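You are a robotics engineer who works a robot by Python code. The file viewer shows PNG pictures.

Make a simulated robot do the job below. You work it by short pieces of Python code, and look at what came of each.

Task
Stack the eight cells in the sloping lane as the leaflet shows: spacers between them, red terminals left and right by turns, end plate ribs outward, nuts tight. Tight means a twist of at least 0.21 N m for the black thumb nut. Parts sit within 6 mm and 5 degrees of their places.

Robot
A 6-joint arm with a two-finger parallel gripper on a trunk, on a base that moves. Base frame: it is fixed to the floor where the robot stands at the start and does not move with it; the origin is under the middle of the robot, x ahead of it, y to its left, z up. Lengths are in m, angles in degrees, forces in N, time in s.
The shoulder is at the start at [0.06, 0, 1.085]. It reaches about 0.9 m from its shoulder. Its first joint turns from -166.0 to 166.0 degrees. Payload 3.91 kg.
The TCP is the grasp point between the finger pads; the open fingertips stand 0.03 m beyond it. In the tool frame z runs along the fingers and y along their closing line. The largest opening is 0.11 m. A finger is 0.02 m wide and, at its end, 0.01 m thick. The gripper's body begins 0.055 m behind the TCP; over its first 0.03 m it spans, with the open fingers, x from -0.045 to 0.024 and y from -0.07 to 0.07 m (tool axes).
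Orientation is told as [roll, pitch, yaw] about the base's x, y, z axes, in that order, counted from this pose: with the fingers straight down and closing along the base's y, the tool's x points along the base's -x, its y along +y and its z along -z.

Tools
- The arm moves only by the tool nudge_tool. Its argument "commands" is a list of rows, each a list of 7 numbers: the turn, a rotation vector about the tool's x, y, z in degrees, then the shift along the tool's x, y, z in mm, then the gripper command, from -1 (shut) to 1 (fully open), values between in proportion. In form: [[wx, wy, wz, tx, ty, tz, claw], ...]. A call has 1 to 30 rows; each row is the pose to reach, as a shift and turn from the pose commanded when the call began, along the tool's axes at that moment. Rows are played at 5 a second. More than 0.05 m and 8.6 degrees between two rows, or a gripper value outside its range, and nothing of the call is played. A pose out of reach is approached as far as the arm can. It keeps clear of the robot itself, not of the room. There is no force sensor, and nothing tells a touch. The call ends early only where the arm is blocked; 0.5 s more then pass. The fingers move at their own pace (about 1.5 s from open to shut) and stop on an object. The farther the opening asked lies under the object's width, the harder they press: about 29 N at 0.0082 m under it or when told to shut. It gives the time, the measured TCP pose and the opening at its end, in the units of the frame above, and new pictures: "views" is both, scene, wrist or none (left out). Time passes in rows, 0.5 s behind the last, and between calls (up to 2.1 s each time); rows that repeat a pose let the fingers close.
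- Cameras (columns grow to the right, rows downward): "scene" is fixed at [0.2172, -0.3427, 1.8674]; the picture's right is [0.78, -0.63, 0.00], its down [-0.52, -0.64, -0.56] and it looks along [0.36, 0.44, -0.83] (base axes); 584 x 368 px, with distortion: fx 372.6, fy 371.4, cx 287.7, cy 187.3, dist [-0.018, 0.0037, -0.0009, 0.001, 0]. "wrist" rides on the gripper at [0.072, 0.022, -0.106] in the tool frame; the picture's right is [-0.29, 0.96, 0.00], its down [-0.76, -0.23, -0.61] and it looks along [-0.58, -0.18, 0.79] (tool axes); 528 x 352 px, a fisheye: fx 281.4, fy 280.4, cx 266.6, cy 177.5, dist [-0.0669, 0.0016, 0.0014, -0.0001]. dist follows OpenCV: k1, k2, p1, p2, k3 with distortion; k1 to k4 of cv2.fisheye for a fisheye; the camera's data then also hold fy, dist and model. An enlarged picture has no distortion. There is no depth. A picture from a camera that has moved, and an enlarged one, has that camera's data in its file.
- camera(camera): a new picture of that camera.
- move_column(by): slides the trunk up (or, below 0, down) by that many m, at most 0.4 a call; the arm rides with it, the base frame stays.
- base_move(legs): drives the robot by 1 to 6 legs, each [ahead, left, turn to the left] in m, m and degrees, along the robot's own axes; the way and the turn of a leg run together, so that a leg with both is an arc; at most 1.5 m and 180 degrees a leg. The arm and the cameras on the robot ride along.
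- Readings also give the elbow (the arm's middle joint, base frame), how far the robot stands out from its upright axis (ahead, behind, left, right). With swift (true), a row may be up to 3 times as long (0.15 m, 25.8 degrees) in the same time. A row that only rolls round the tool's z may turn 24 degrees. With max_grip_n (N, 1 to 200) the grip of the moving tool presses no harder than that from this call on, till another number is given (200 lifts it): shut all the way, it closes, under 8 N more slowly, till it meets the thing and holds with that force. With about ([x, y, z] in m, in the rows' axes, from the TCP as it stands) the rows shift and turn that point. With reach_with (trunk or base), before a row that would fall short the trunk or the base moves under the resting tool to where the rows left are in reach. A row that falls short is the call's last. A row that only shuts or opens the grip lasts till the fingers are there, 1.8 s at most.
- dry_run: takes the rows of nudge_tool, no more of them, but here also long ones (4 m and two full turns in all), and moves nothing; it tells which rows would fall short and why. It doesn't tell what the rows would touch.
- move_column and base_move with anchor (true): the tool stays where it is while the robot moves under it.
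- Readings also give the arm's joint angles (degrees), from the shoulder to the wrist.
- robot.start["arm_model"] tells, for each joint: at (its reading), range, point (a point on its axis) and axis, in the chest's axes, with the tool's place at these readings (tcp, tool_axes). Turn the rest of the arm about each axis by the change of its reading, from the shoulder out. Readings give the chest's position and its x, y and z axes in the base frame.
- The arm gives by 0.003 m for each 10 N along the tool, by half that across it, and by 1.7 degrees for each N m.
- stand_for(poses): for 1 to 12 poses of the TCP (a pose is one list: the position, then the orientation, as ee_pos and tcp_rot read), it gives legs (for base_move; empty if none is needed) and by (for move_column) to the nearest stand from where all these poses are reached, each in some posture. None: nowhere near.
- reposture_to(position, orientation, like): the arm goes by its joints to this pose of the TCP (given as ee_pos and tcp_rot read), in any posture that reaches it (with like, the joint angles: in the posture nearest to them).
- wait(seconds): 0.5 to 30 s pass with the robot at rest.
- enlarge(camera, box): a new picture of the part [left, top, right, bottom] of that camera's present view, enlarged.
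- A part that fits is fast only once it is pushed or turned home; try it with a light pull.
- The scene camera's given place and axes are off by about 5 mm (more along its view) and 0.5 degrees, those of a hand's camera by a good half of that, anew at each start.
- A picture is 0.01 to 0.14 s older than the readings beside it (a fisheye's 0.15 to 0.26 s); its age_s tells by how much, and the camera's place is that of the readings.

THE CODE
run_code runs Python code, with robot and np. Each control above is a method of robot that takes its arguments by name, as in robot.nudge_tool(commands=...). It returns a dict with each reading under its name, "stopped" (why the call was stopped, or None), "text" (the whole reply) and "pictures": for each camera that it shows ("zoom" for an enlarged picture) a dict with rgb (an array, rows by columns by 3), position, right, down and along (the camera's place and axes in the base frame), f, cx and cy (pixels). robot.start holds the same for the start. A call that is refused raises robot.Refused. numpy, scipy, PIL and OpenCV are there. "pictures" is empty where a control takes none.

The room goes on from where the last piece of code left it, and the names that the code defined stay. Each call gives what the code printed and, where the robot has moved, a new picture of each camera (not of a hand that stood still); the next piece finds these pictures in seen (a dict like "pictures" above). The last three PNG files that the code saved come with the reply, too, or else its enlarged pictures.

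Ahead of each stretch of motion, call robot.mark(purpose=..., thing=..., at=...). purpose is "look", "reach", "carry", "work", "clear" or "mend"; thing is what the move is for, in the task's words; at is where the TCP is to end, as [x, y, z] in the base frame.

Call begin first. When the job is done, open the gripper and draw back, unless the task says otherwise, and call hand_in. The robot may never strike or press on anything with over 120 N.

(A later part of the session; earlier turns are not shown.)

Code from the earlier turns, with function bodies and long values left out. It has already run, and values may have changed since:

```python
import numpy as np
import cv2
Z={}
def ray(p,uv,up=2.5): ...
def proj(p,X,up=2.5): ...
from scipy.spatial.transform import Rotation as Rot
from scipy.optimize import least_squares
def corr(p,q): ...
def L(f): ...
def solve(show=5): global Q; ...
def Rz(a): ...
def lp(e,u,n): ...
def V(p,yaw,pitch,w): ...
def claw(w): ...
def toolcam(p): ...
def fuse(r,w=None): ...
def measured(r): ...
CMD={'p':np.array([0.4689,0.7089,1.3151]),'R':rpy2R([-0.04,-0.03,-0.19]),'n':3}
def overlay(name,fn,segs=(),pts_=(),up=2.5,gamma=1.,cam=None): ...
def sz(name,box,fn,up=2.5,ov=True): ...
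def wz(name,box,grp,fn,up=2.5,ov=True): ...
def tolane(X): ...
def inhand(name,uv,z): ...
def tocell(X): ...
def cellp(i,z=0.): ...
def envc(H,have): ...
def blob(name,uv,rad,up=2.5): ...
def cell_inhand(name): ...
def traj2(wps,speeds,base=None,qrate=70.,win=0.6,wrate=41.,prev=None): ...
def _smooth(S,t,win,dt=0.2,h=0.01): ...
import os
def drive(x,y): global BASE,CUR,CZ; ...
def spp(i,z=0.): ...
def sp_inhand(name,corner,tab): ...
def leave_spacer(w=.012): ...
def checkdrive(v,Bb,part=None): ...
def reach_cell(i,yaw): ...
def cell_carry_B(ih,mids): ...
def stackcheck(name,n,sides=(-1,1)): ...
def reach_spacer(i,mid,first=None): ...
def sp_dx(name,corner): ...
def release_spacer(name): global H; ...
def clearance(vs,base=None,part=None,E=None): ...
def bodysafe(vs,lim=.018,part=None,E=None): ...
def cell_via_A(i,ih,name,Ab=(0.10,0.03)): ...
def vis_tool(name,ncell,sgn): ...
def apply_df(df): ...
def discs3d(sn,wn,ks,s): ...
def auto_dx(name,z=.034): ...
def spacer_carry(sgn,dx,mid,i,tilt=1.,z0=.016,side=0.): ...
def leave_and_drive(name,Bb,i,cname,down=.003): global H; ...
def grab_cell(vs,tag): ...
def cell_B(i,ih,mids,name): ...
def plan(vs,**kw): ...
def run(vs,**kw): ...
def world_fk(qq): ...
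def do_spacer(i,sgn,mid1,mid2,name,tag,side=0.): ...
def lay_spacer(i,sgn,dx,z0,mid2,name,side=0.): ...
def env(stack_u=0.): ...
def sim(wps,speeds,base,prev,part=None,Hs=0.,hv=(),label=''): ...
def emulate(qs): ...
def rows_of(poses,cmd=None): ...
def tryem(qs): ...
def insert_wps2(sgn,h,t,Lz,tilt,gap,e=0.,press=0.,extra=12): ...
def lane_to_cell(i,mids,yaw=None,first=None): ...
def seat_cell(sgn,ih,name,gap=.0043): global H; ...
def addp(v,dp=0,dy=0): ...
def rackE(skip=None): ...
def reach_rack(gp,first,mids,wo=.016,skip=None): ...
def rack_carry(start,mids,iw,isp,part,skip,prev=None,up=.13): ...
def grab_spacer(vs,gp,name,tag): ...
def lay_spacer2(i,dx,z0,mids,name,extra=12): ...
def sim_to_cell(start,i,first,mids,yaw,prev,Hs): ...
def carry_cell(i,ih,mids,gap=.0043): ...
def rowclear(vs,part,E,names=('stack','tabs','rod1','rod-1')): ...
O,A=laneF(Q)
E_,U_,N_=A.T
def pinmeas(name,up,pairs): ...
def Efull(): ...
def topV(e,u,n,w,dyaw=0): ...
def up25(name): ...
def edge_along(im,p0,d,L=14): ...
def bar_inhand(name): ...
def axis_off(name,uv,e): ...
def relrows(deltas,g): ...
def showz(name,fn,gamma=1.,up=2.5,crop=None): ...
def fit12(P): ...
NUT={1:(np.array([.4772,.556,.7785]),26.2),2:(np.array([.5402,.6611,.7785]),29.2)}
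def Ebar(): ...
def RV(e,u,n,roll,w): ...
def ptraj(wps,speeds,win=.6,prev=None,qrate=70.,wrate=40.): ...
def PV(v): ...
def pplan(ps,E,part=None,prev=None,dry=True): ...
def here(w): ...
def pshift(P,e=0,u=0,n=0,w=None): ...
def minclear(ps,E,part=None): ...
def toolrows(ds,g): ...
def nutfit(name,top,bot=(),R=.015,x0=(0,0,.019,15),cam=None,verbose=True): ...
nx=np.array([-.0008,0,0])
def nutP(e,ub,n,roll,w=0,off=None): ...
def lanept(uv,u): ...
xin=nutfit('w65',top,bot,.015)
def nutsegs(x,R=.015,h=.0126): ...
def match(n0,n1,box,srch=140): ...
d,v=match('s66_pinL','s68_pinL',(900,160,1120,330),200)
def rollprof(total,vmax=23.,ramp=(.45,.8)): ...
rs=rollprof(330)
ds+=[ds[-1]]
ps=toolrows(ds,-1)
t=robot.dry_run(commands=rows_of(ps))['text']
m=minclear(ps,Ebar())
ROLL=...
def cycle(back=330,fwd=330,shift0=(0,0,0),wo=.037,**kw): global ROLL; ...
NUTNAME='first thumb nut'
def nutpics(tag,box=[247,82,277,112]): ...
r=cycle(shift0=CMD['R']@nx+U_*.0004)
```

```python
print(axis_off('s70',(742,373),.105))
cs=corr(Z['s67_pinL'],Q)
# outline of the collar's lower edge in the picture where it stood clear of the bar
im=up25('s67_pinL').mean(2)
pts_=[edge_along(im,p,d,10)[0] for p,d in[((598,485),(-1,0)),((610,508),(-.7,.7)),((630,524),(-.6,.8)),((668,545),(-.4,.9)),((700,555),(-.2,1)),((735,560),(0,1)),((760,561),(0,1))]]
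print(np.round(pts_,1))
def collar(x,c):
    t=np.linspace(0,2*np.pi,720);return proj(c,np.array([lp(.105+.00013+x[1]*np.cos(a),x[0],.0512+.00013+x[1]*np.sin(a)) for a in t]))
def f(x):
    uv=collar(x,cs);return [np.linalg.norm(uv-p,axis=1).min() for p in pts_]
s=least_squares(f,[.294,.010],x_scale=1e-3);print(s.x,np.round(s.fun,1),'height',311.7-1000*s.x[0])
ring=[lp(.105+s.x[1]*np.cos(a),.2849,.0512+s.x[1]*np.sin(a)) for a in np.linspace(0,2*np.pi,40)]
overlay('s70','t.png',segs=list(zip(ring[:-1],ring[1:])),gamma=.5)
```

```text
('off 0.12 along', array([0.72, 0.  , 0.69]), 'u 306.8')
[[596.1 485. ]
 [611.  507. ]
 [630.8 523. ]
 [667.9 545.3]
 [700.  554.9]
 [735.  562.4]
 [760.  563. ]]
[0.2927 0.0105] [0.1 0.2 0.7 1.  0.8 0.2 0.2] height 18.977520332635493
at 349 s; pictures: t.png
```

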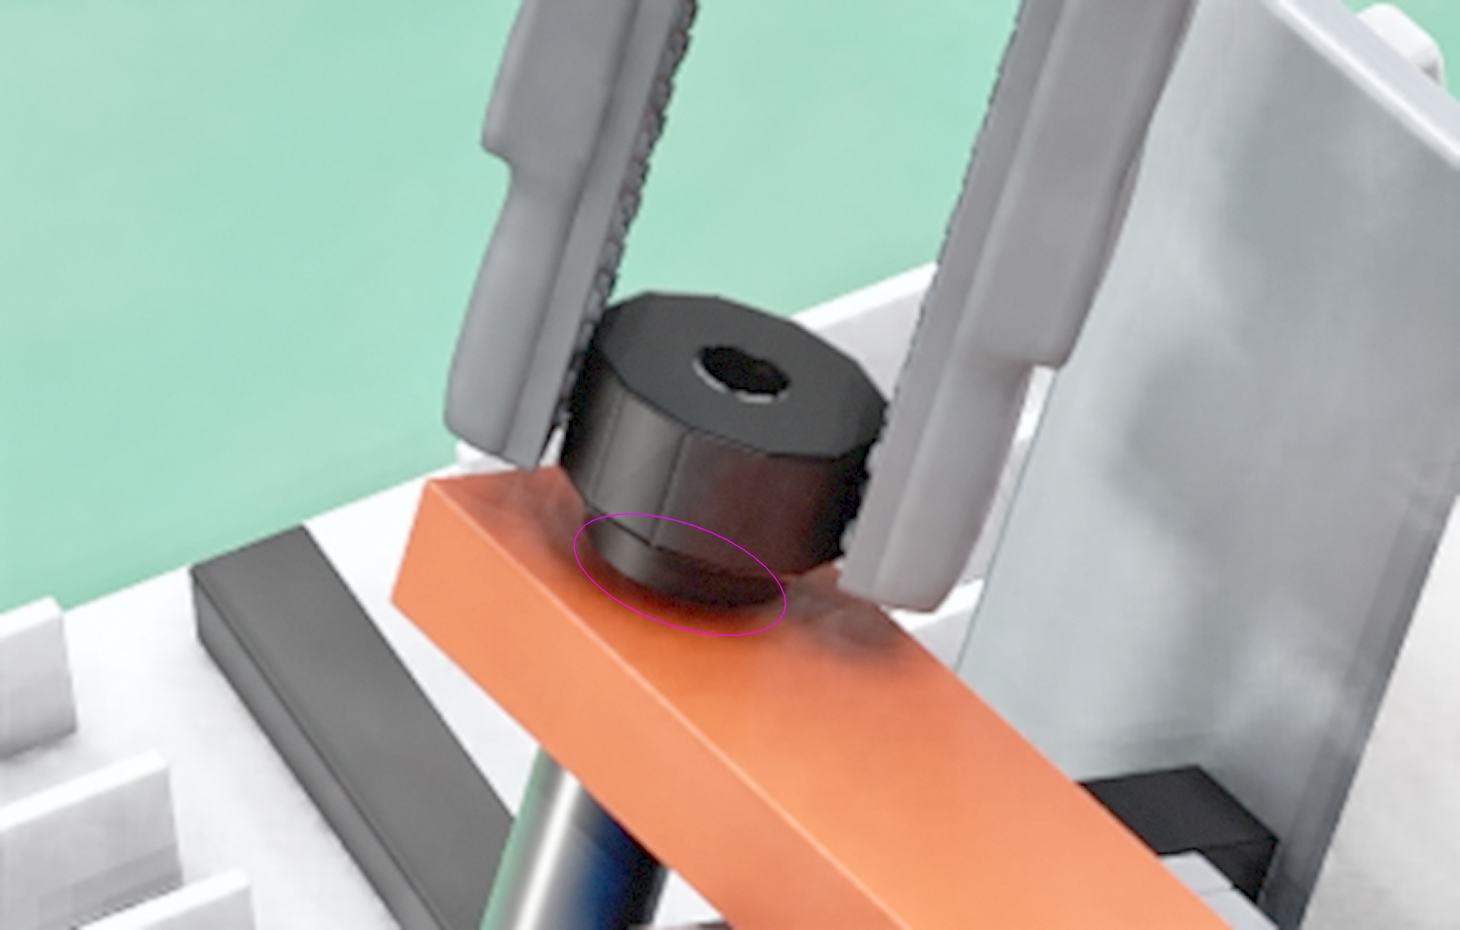

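```python
def rollerr(r):
    p,R=measured(r);return np.degrees(Rot.from_matrix(CMD['R'].T@R).as_rotvec())[2]
def nut_u(tag,ref='s70',c0=(742,373),e=.105):
    x,y=int(c0[0]),int(c0[1]);d,v=match(ref,'s'+tag,(x-75,y-45,x+75,y+45),70);uv=np.array(c0)+d
    a=axis_off('s'+tag,uv,e);print('nut top',a[0],a[2],uv.round(1),'match %.2f'%v);return float(a[2][2:])
r=cycle();nutpics('71');u1=nut_u('71');print('roll err',rollerr(r))
assert abs(rollerr(r))<.5 and 305.2<u1<306.1
r=cycle();nutpics('72');u2=nut_u('72');print('roll err',rollerr(r))
```

```text
t 356.7 p [0.6952 0.3557 1.1308] err mm [0.5 0.1 0.3] deg [ 0.12 -0.06  0.1 ] w 0.0285 q [-22.4, 48.5, 0.0, 52.0, 9.6, 101.6, 163.3] cz 1.1465 stopped None
lane [105.2 324.   50.5] cmd [105.1 323.5  50.8]
nut top off 0.06 along u 305.7 [739.3 383.7] match 0.92
roll err -0.13993654627764507
t 364.0 p [0.6946 0.3566 1.1292] err mm [ 0.3  0.9 -0.3] deg [ 0.1  -0.09  0.11] w 0.0273 q [-22.5, 48.5, 0.0, 52.3, 9.6, 101.3, 163.3] cz 1.1465 stopped None
lane [106.  322.3  50.4] cmd [105.1 322.4  50.8]
nut top off 0.12 along u 304.6 [735.3 393.9] match 0.96
roll err -0.14121166781840552
at 364 s; pictures: scene, wrist, p2.png, w.png
```

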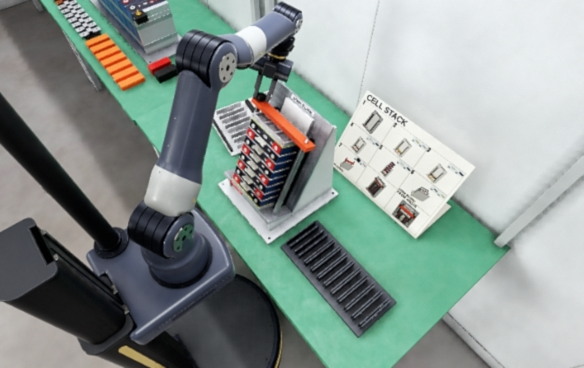

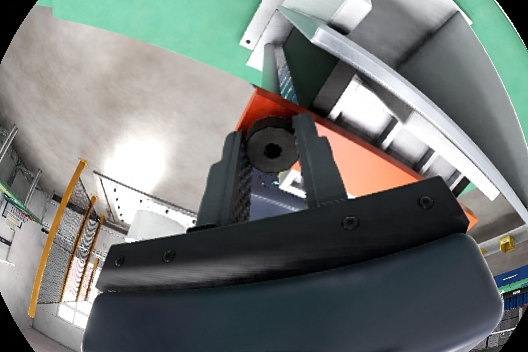

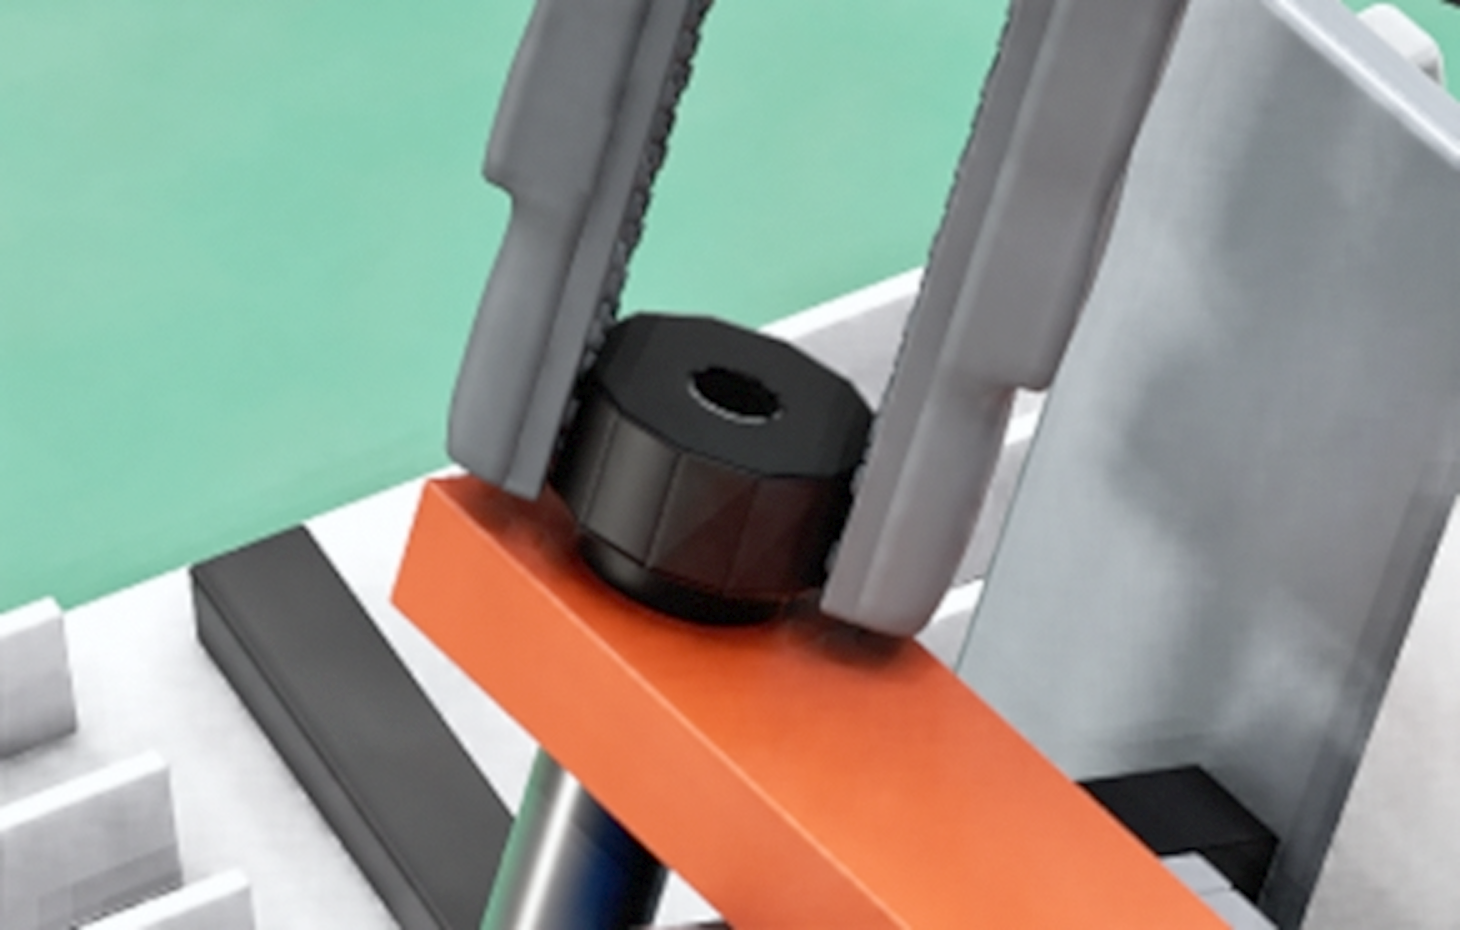

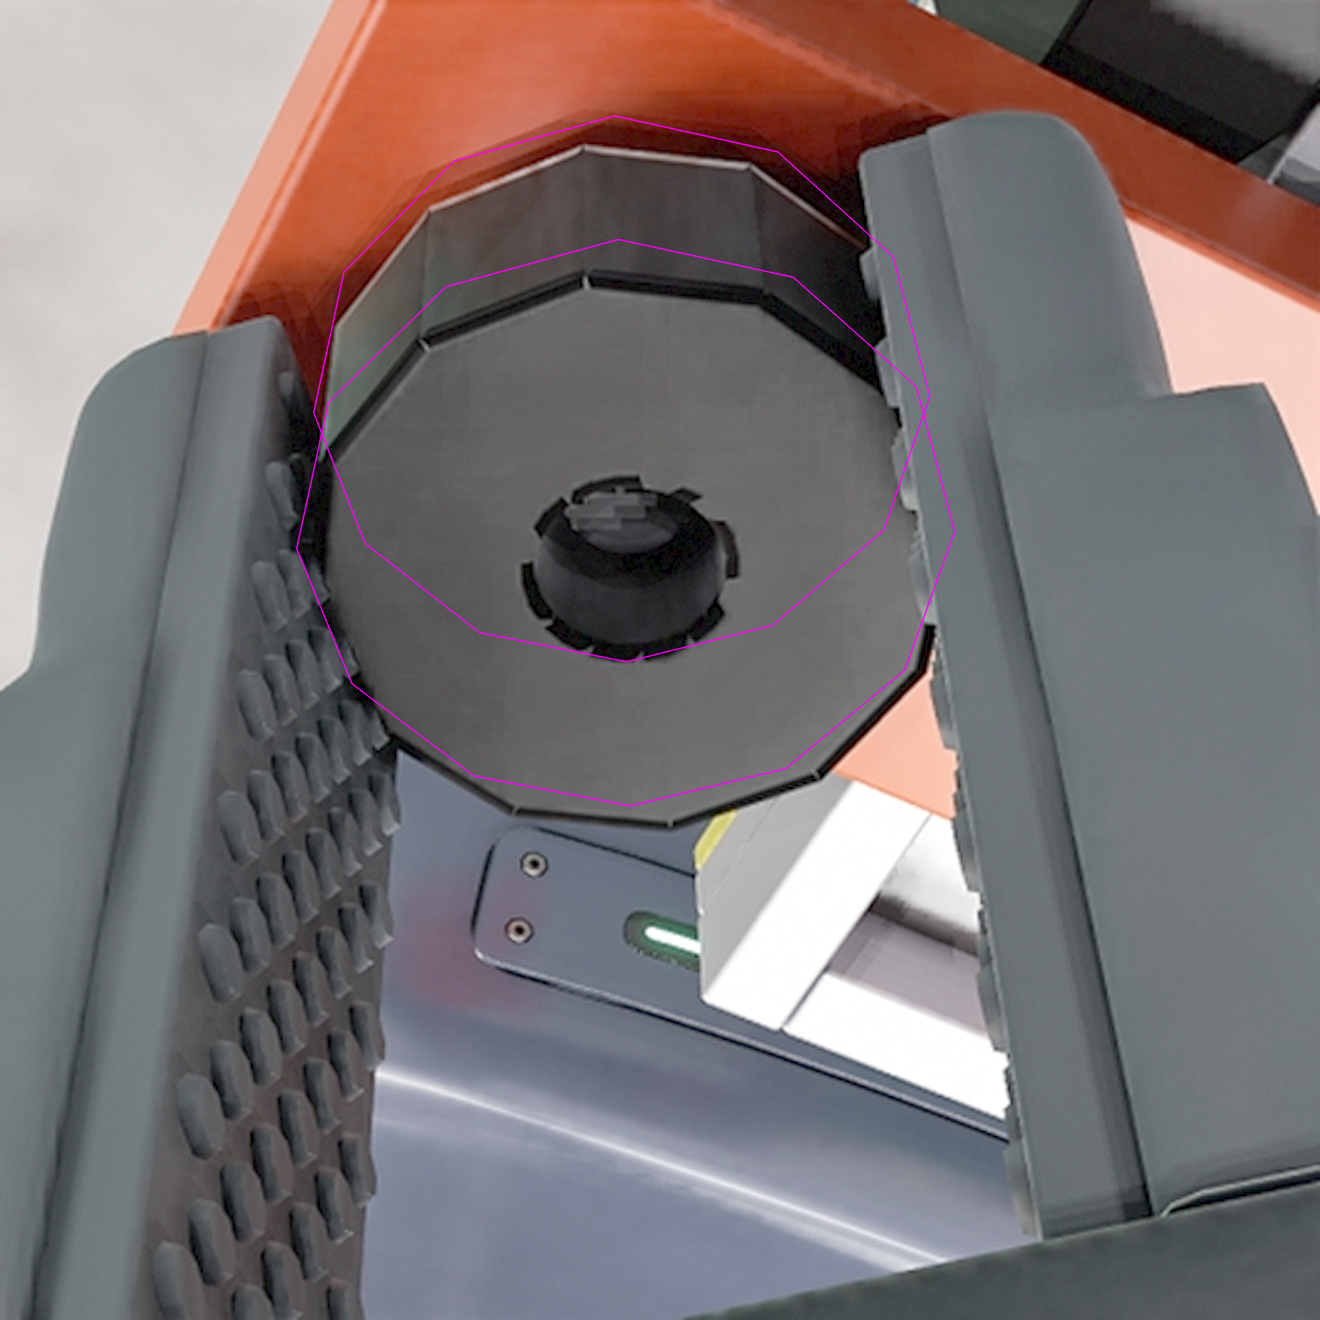

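```python
r=cycle(back=330,fwd=200,shift0=U_*.0004,max_grip_n=16);nutpics('73');u3=nut_u('73');print('roll err',rollerr(r),ROLL)
print(r['text'])
```

```text
t 370.5 p [0.6939 0.3551 1.1301] err mm [-0.3 -0.5  1. ] deg [0.03 0.2  0.5 ] w 0.028 q [-22.5, 48.6, 0.0, 52.0, 9.5, 101.8, 33.0] cz 1.1465 stopped None
lane [104.6 322.9  51.5] cmd [105.1 322.1  50.8]
nut top off 7.22 along u 307.6 [672.5 341.4] match 0.39
roll err -0.4622605700649559 100.0
time_s: 370.5
ee_pos: [0.6931, 0.3549, 1.1293]
tcp_rot: [-4.5, 24.1, -11.3]
width: 0.028
joint angles: [-22.5, 48.6, 0.0, 52.0, 9.5, 101.8, 33.0]
elbow: [0.4785, 0.2271, 1.4097]
joints allow a turn about the tool's z of: [130.0, -200.0]
trunk travel left (down, up): [-0.585, 0.005]
robot x, y, heading: [0.1801, 0.1296, 0.1]
stands out: [0.657, 0.296, 0.296, 0.296]
chest position: [0.1849, 0.1327, 1.1465]
chest axes: [[1.0, 0.0015, -0.001], [-0.0015, 1.0, -0.0008], [0.001, 0.0008, 1.0]]
at 371 s; pictures: scene, wrist, p2.png, w.png
```

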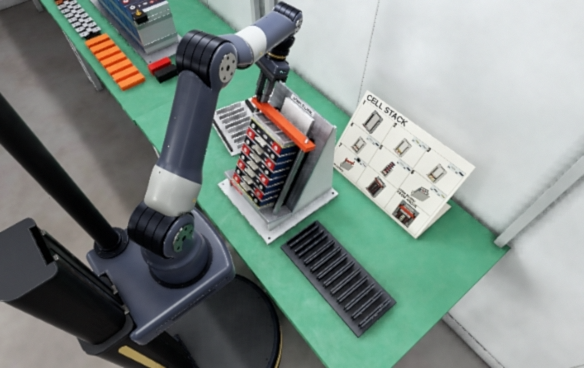

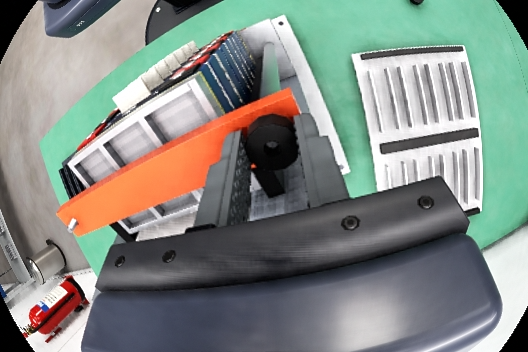

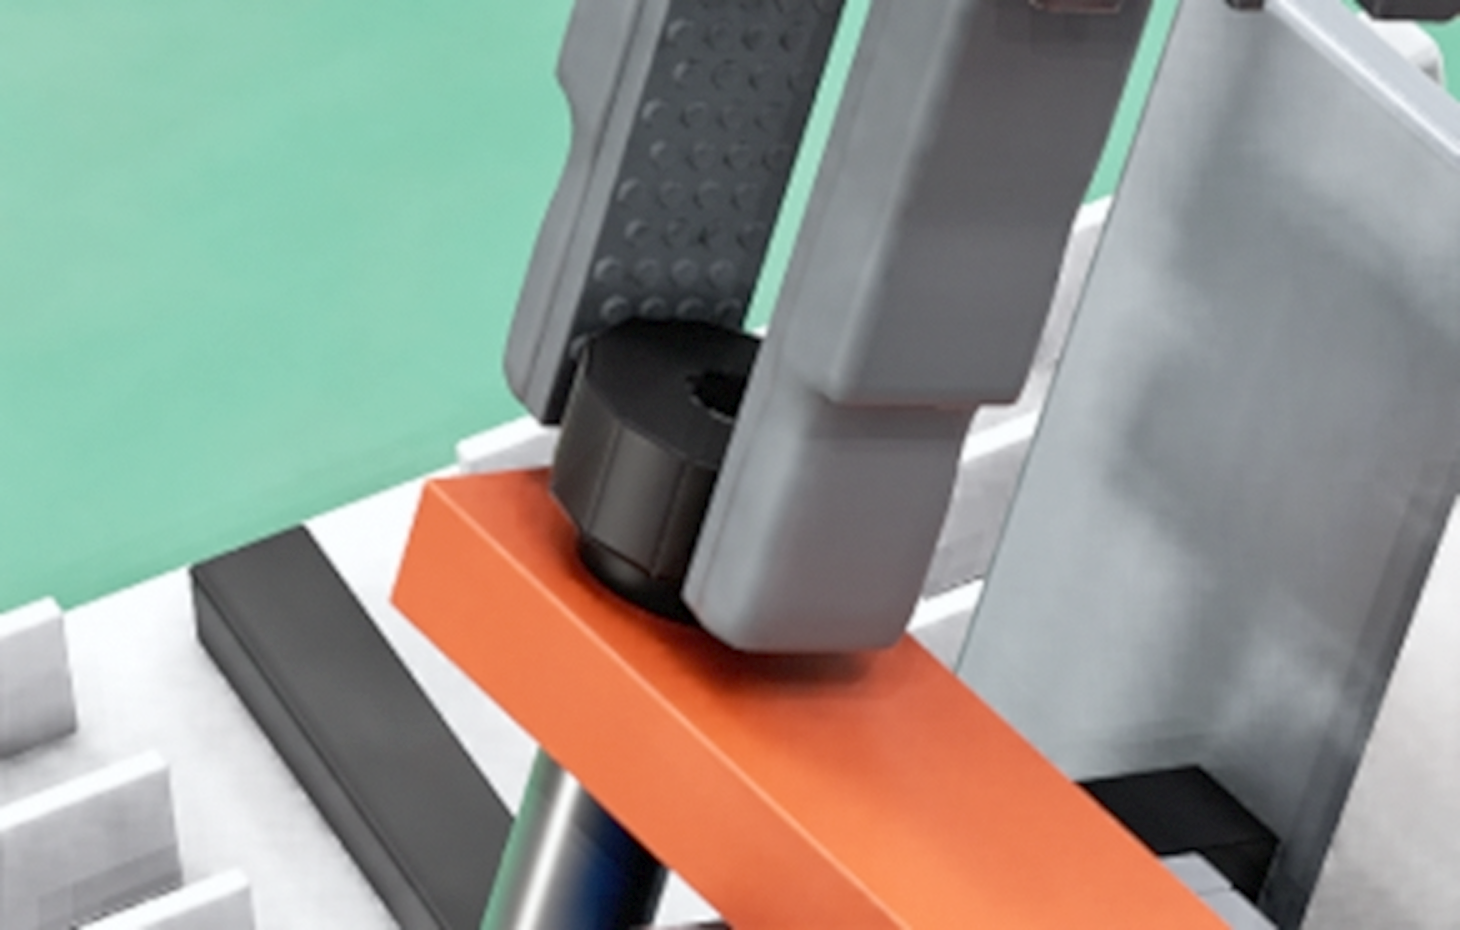

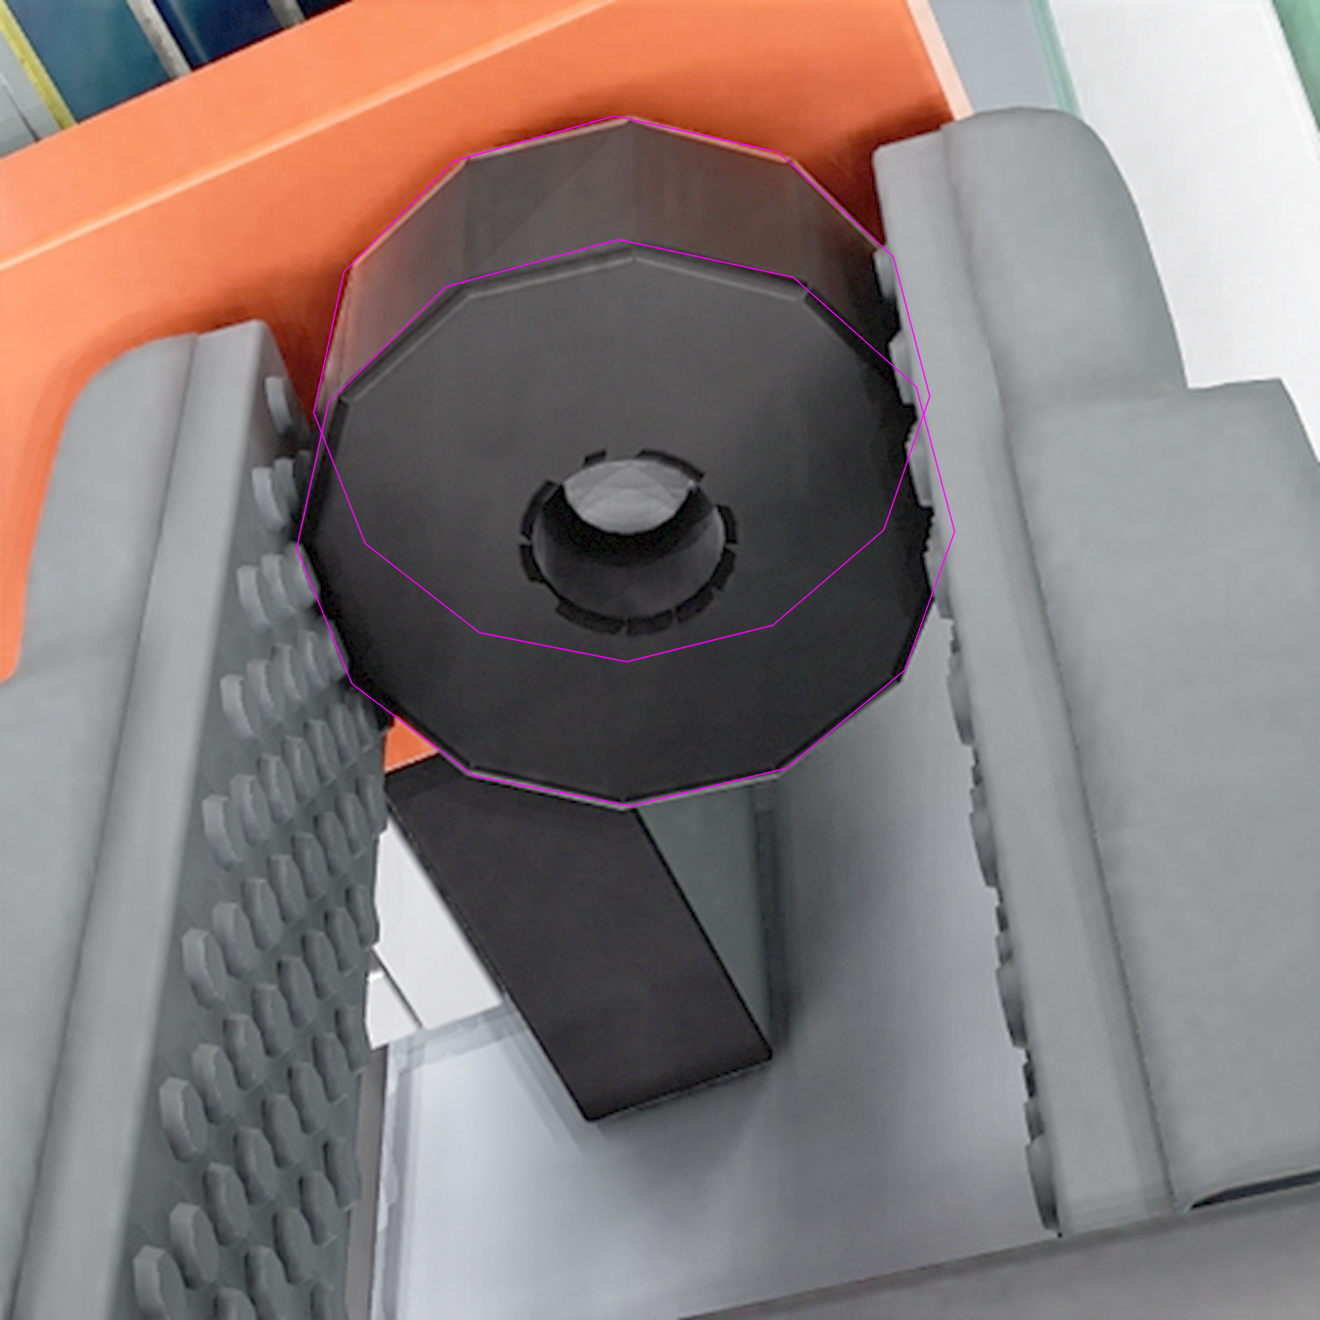

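```python
def twist(total,n,hold=1,**kw):
    global ROLL
    ds=[(0,0,0,0)]*kw.pop('pre',0)+[(0,0,0,total*k/n) for k in range(1,n+1)]+[(0,0,0,total)]*hold
    r=run(toolrows(ds,-1),free=False,**kw);ROLL+=total;return r
def rollinfo(r):
    w=r['pictures']['wrist'];ps,Rs,pj,Rj=fuse(r,w)
    print('roll err by source',[round(float(np.degrees(Rot.from_matrix(CMD['R'].T@R).as_rotvec())[2]),2) for R in Rs+[Rj]],'fused %.2f'%rollerr(r))
wz('w73_far',[330,20,500,220],'g73','t.png',ov=False);os.remove('t.png')
r=twist(20,4,pre=1,max_grip_n=29);rollinfo(r);nutpics('74');wz('w74_far',[330,20,500,220],'g74','t.png',ov=False);os.remove('t.png')
```

```text
t 372.0 p [0.694  0.3555 1.1298] err mm [-0.2 -0.2  0.6] deg [0.32 0.12 0.7 ] w 0.0276 q [-22.5, 48.6, 0.0, 52.0, 9.6, 101.7, 52.7] cz 1.1465 stopped None
roll err by source [-0.76, -0.77, -0.78] fused -0.77
at 372 s; pictures: scene, wrist, p2.png, w.png
```

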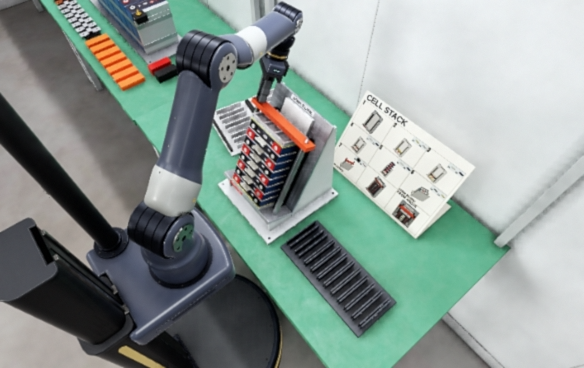

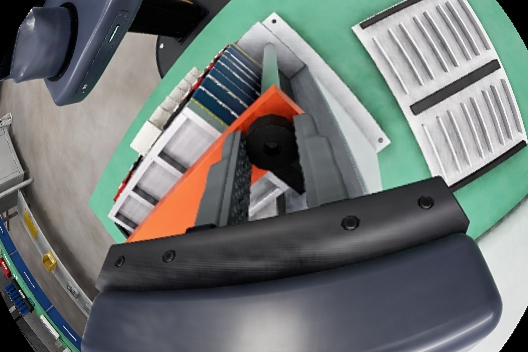

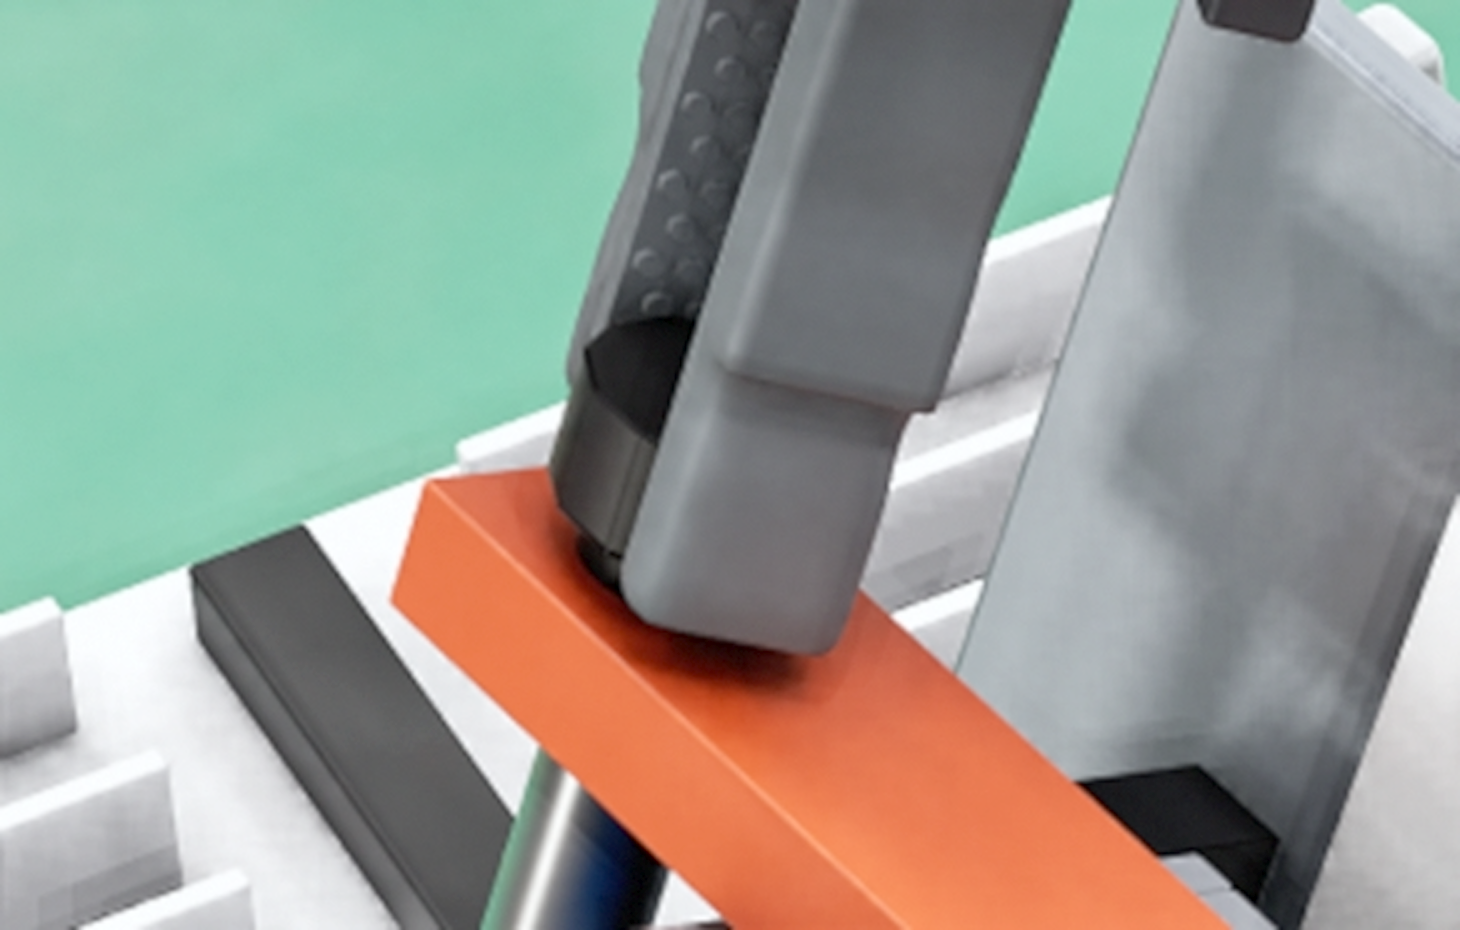

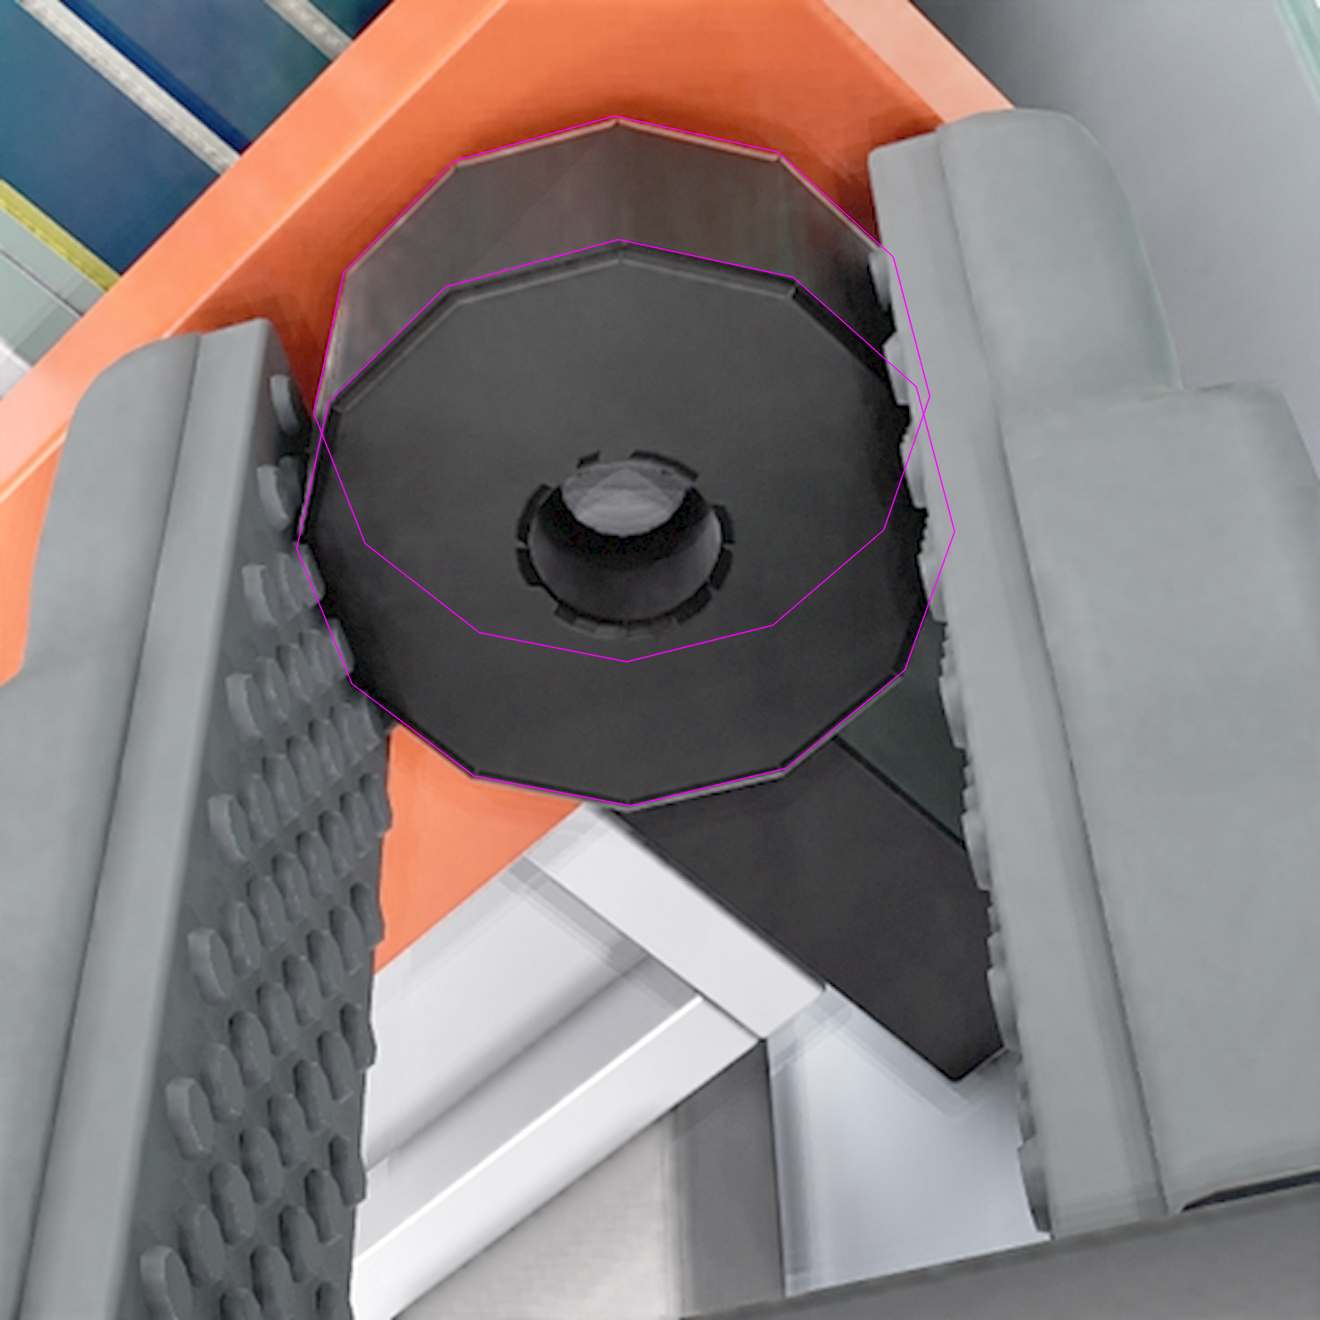

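```python
robot.mark(purpose='clear',thing='first thumb nut',at=[float(v) for v in CMD['p']+U_*.035])
r=run(toolrows([(0,0,0,0)]*3,claw(.042)),free=False);rollinfo(r);nutpics('75');wz('w75_far',[330,20,500,220],'g75','t.png',ov=False);os.remove('t.png')
def springback(n0,n1,mask=None):
    """turn about the tool's z between two wrist pictures, from points of the far background"""
    a=cv2.cvtColor(Z[n0]['rgb'],cv2.COLOR_RGB2GRAY);b=cv2.cvtColor(Z[n1]['rgb'],cv2.COLOR_RGB2GRAY)
    b=np.clip((b-b.mean())/b.std()*a.std()+a.mean(),0,255).astype(np.uint8)
    p0=cv2.goodFeaturesToTrack(a,200,.03,8);p1,st,_=cv2.calcOpticalFlowPyrLK(a,b,p0,None,winSize=(25,25),maxLevel=2)
    p0,p1=p0[st[:,0]==1,0],p1[st[:,0]==1,0];k=np.linalg.norm(p1-p0,axis=1)>.5;p0,p1=p0[k],p1[k]
    c=corr(toolcam(Z[n0]),Q);cw=corr(Z[n0],Q)
    X=[];UV=[]
    for u0,u1 in zip(p0,p1):
        o,d=ray(cw,u0,1);dist=(0.765-o[2])/d[2] if d[2]<-.1 else 2.
        o,d=ray(c,u0,1);X.append(o+d*dist);UV.append(u1)
    X=np.array(X);UV=np.array(UV)
    f=lambda x:np.r_[(proj(c,(X-x[3:])@Rot.from_rotvec(np.radians(x[:3])).as_matrix(),1)-UV).ravel(),x[3:]/.0015*.3,x[:2]/.15*.3]
    s=least_squares(f,np.zeros(6),loss='soft_l1',f_scale=.3,x_scale=[.1]*3+[.001]*3)
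    print(len(X),'points; turn',s.x[:3].round(2),'shift',(1000*s.x[3:]).round(2),'median res',np.median(np.abs(s.fun)).round(2),'-> %.2f N m'%(s.x[2]/1.7));return s.x
springback('w74_far','w75_far')
```

```text
t 373.4 p [0.6948 0.3559 1.1304] err mm [0.7 0.3 1.3] deg [0.21 0.09 0.09] w 0.0418 q [-22.4, 48.6, 0.0, 51.9, 9.8, 101.7, 53.3] cz 1.1465 stopped None
roll err by source [-0.19, -0.18, -0.15] fused -0.17
100 points; turn [-0.16  0.05  0.96] shift [-0.71  0.32 -0.04] median res 0.16 -> 0.57 N m
at 373 s; pictures: scene, wrist, p2.png, w.png
```

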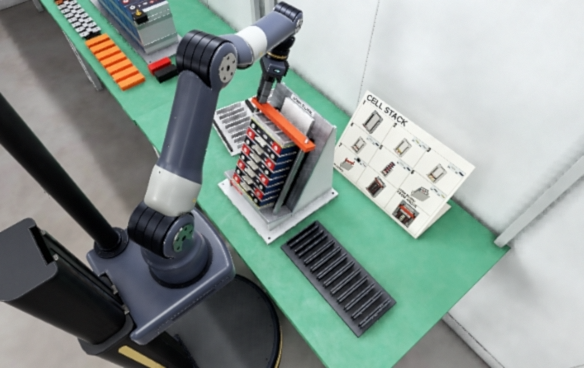

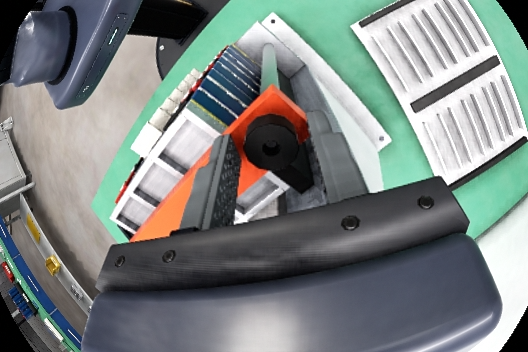

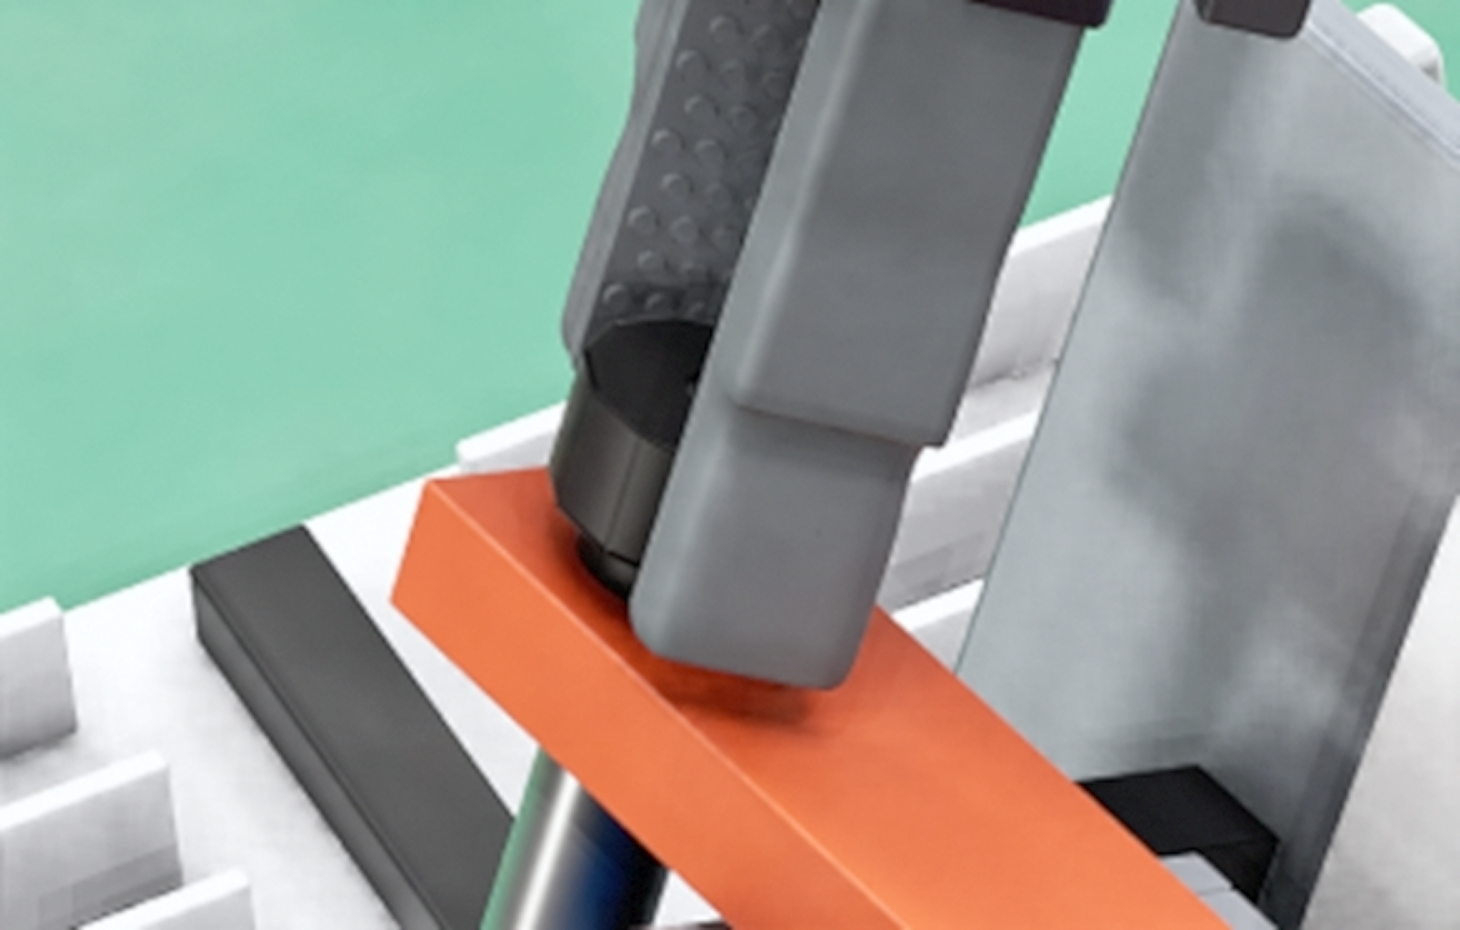

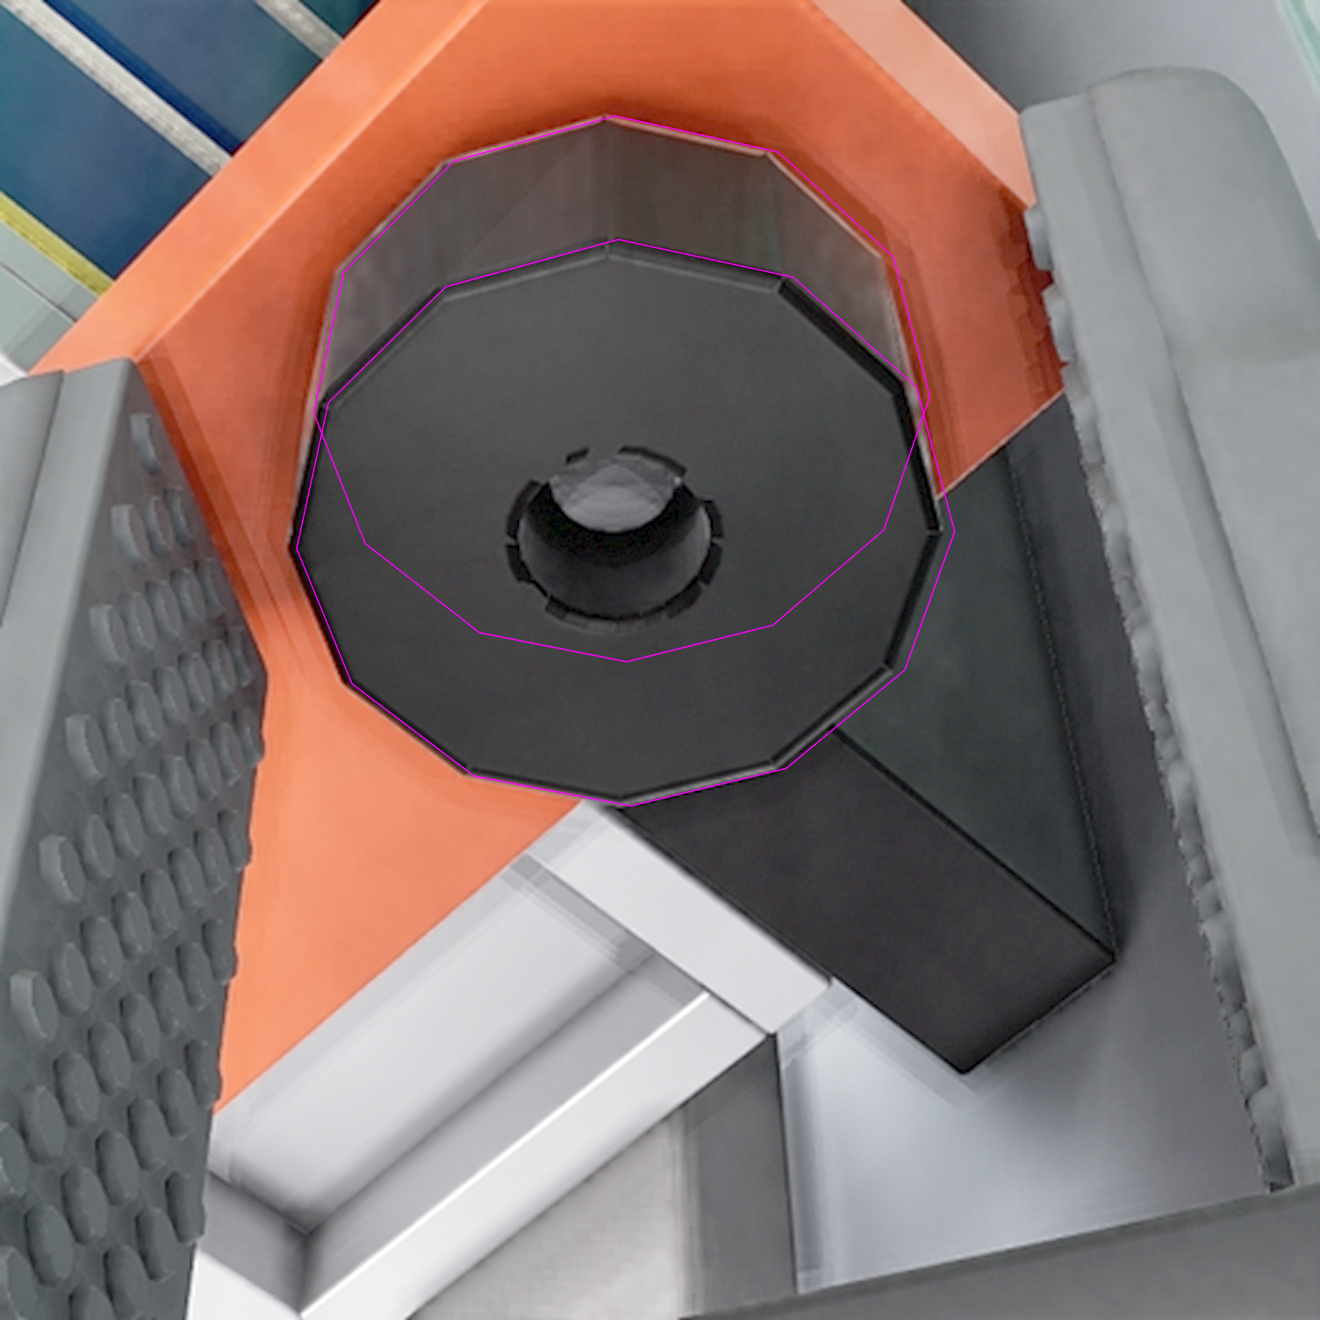

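```python
def Enut():
    E=Ebar();E['nutL']=(lp(.105,.2945,.051),A,np.array([.015,.0095,.015]));return E
P0=here(.042);o2=pshift(P0,u=.032)
vrel=ptraj([P0,o2],[.10],win=.4);qr=pplan(vrel,Enut())
gp=NUT[2][0]+[0,0,.0175];yw=61.2
wps=[o2,RV(.17,.365,.085,102,.042),PV(V([.585,.58,.99],35,-3,.042)),PV(V(gp+[.005,-.008,.085],yw-3,0,.042)),PV(V(gp+[0,0,.035],yw,0,.042)),PV(V(gp,yw,0,.042))]
vs=ptraj(wps,[.2,.23,.23,.15,.08],prev=qr[-1]);q=pplan(vs,Enut(),prev=qr[-1],dry=False)
m=minclear(vs[:-5],Enut());print({k:round(1000*v) for k,v in m.items() if v<.03});assert min(m.values())>.017
print(emulate(q))
r=run(vrel,free=False,max_grip_n=200)
sz('s76',[247,82,277,112],'p2.png',up=2.5,ov=False);showz('s76','p2.png',.7)
vs=vs+[vs[-1],(vs[-1][0],vs[-1][1],-1)];pplan(vs,Enut())
robot.mark(purpose='reach',thing='second thumb nut',at=[float(v) for v in gp])
r=run(vs,free=False)
wz('w77',[220,110,330,210],'g77','w.png',ov=False);showz('w77','w.png',.55)
```

```text
rows 4 qmin [-22.  49.   0.  46.  10. 102.  53.] qmax [-22.  50.   0.  52.  10. 107.  54.] dqmax [0. 0. 0. 3. 0. 3. 0.]
  near: {'fingers/rail1': (np.float64(29.5), 0), 'fingers/rod1': (np.float64(9.9), 0), 'fingers/stack': (np.float64(25.1), 0), 'fingers/bar': (np.float64(9.8), 0), 'fingers/nutL': (np.float64(0.6), 0)}
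rows 19 qmin [-61.  49.   0.  43.  -0.  53.  -0.] qmax [-22.  82.   0.  64.  12. 109.  54.] dqmax [3. 6. 0. 5. 1. 8. 5.]
  near: {'fingers/rod1': (np.float64(27.9), 0), 'fingers/nutL': (np.float64(20.3), 0), 'fingers/table': (np.float64(5.3), 18)}
{('fingers', 'rod1'): 28, ('fingers', 'nutL'): 20}
every row is in reach
t 374.5 p [0.7075 0.3563 1.1594] err mm [0.2 0.8 1.1] deg [0.14 0.08 0.03] w 0.0418 q [-21.9, 49.6, 0.0, 45.1, 9.8, 107.5, 53.9] cz 1.1465 stopped None
rows 21 qmin [-61.  49.   0.  43.  -0.  53.  -0.] qmax [-22.  82.   0.  64.  12. 109.  54.] dqmax [3. 6. 0. 5. 1. 8. 5.]
  near: {'fingers/rod1': (np.float64(27.9), 0), 'fingers/nutL': (np.float64(20.3), 0), 'fingers/table': (np.float64(5.3), 18)}
t 379.2 p [0.5397 0.6609 0.7954] err mm [-0.5 -0.2 -0.6] deg [ 0.05 -0.22 -0.25] w 0.0278 q [-60.7, 81.4, 0.0, 46.0, -0.2, 52.4, -0.1] cz 1.1451 stopped None
at 379 s; pictures: scene, wrist, p2.png, w.png
```

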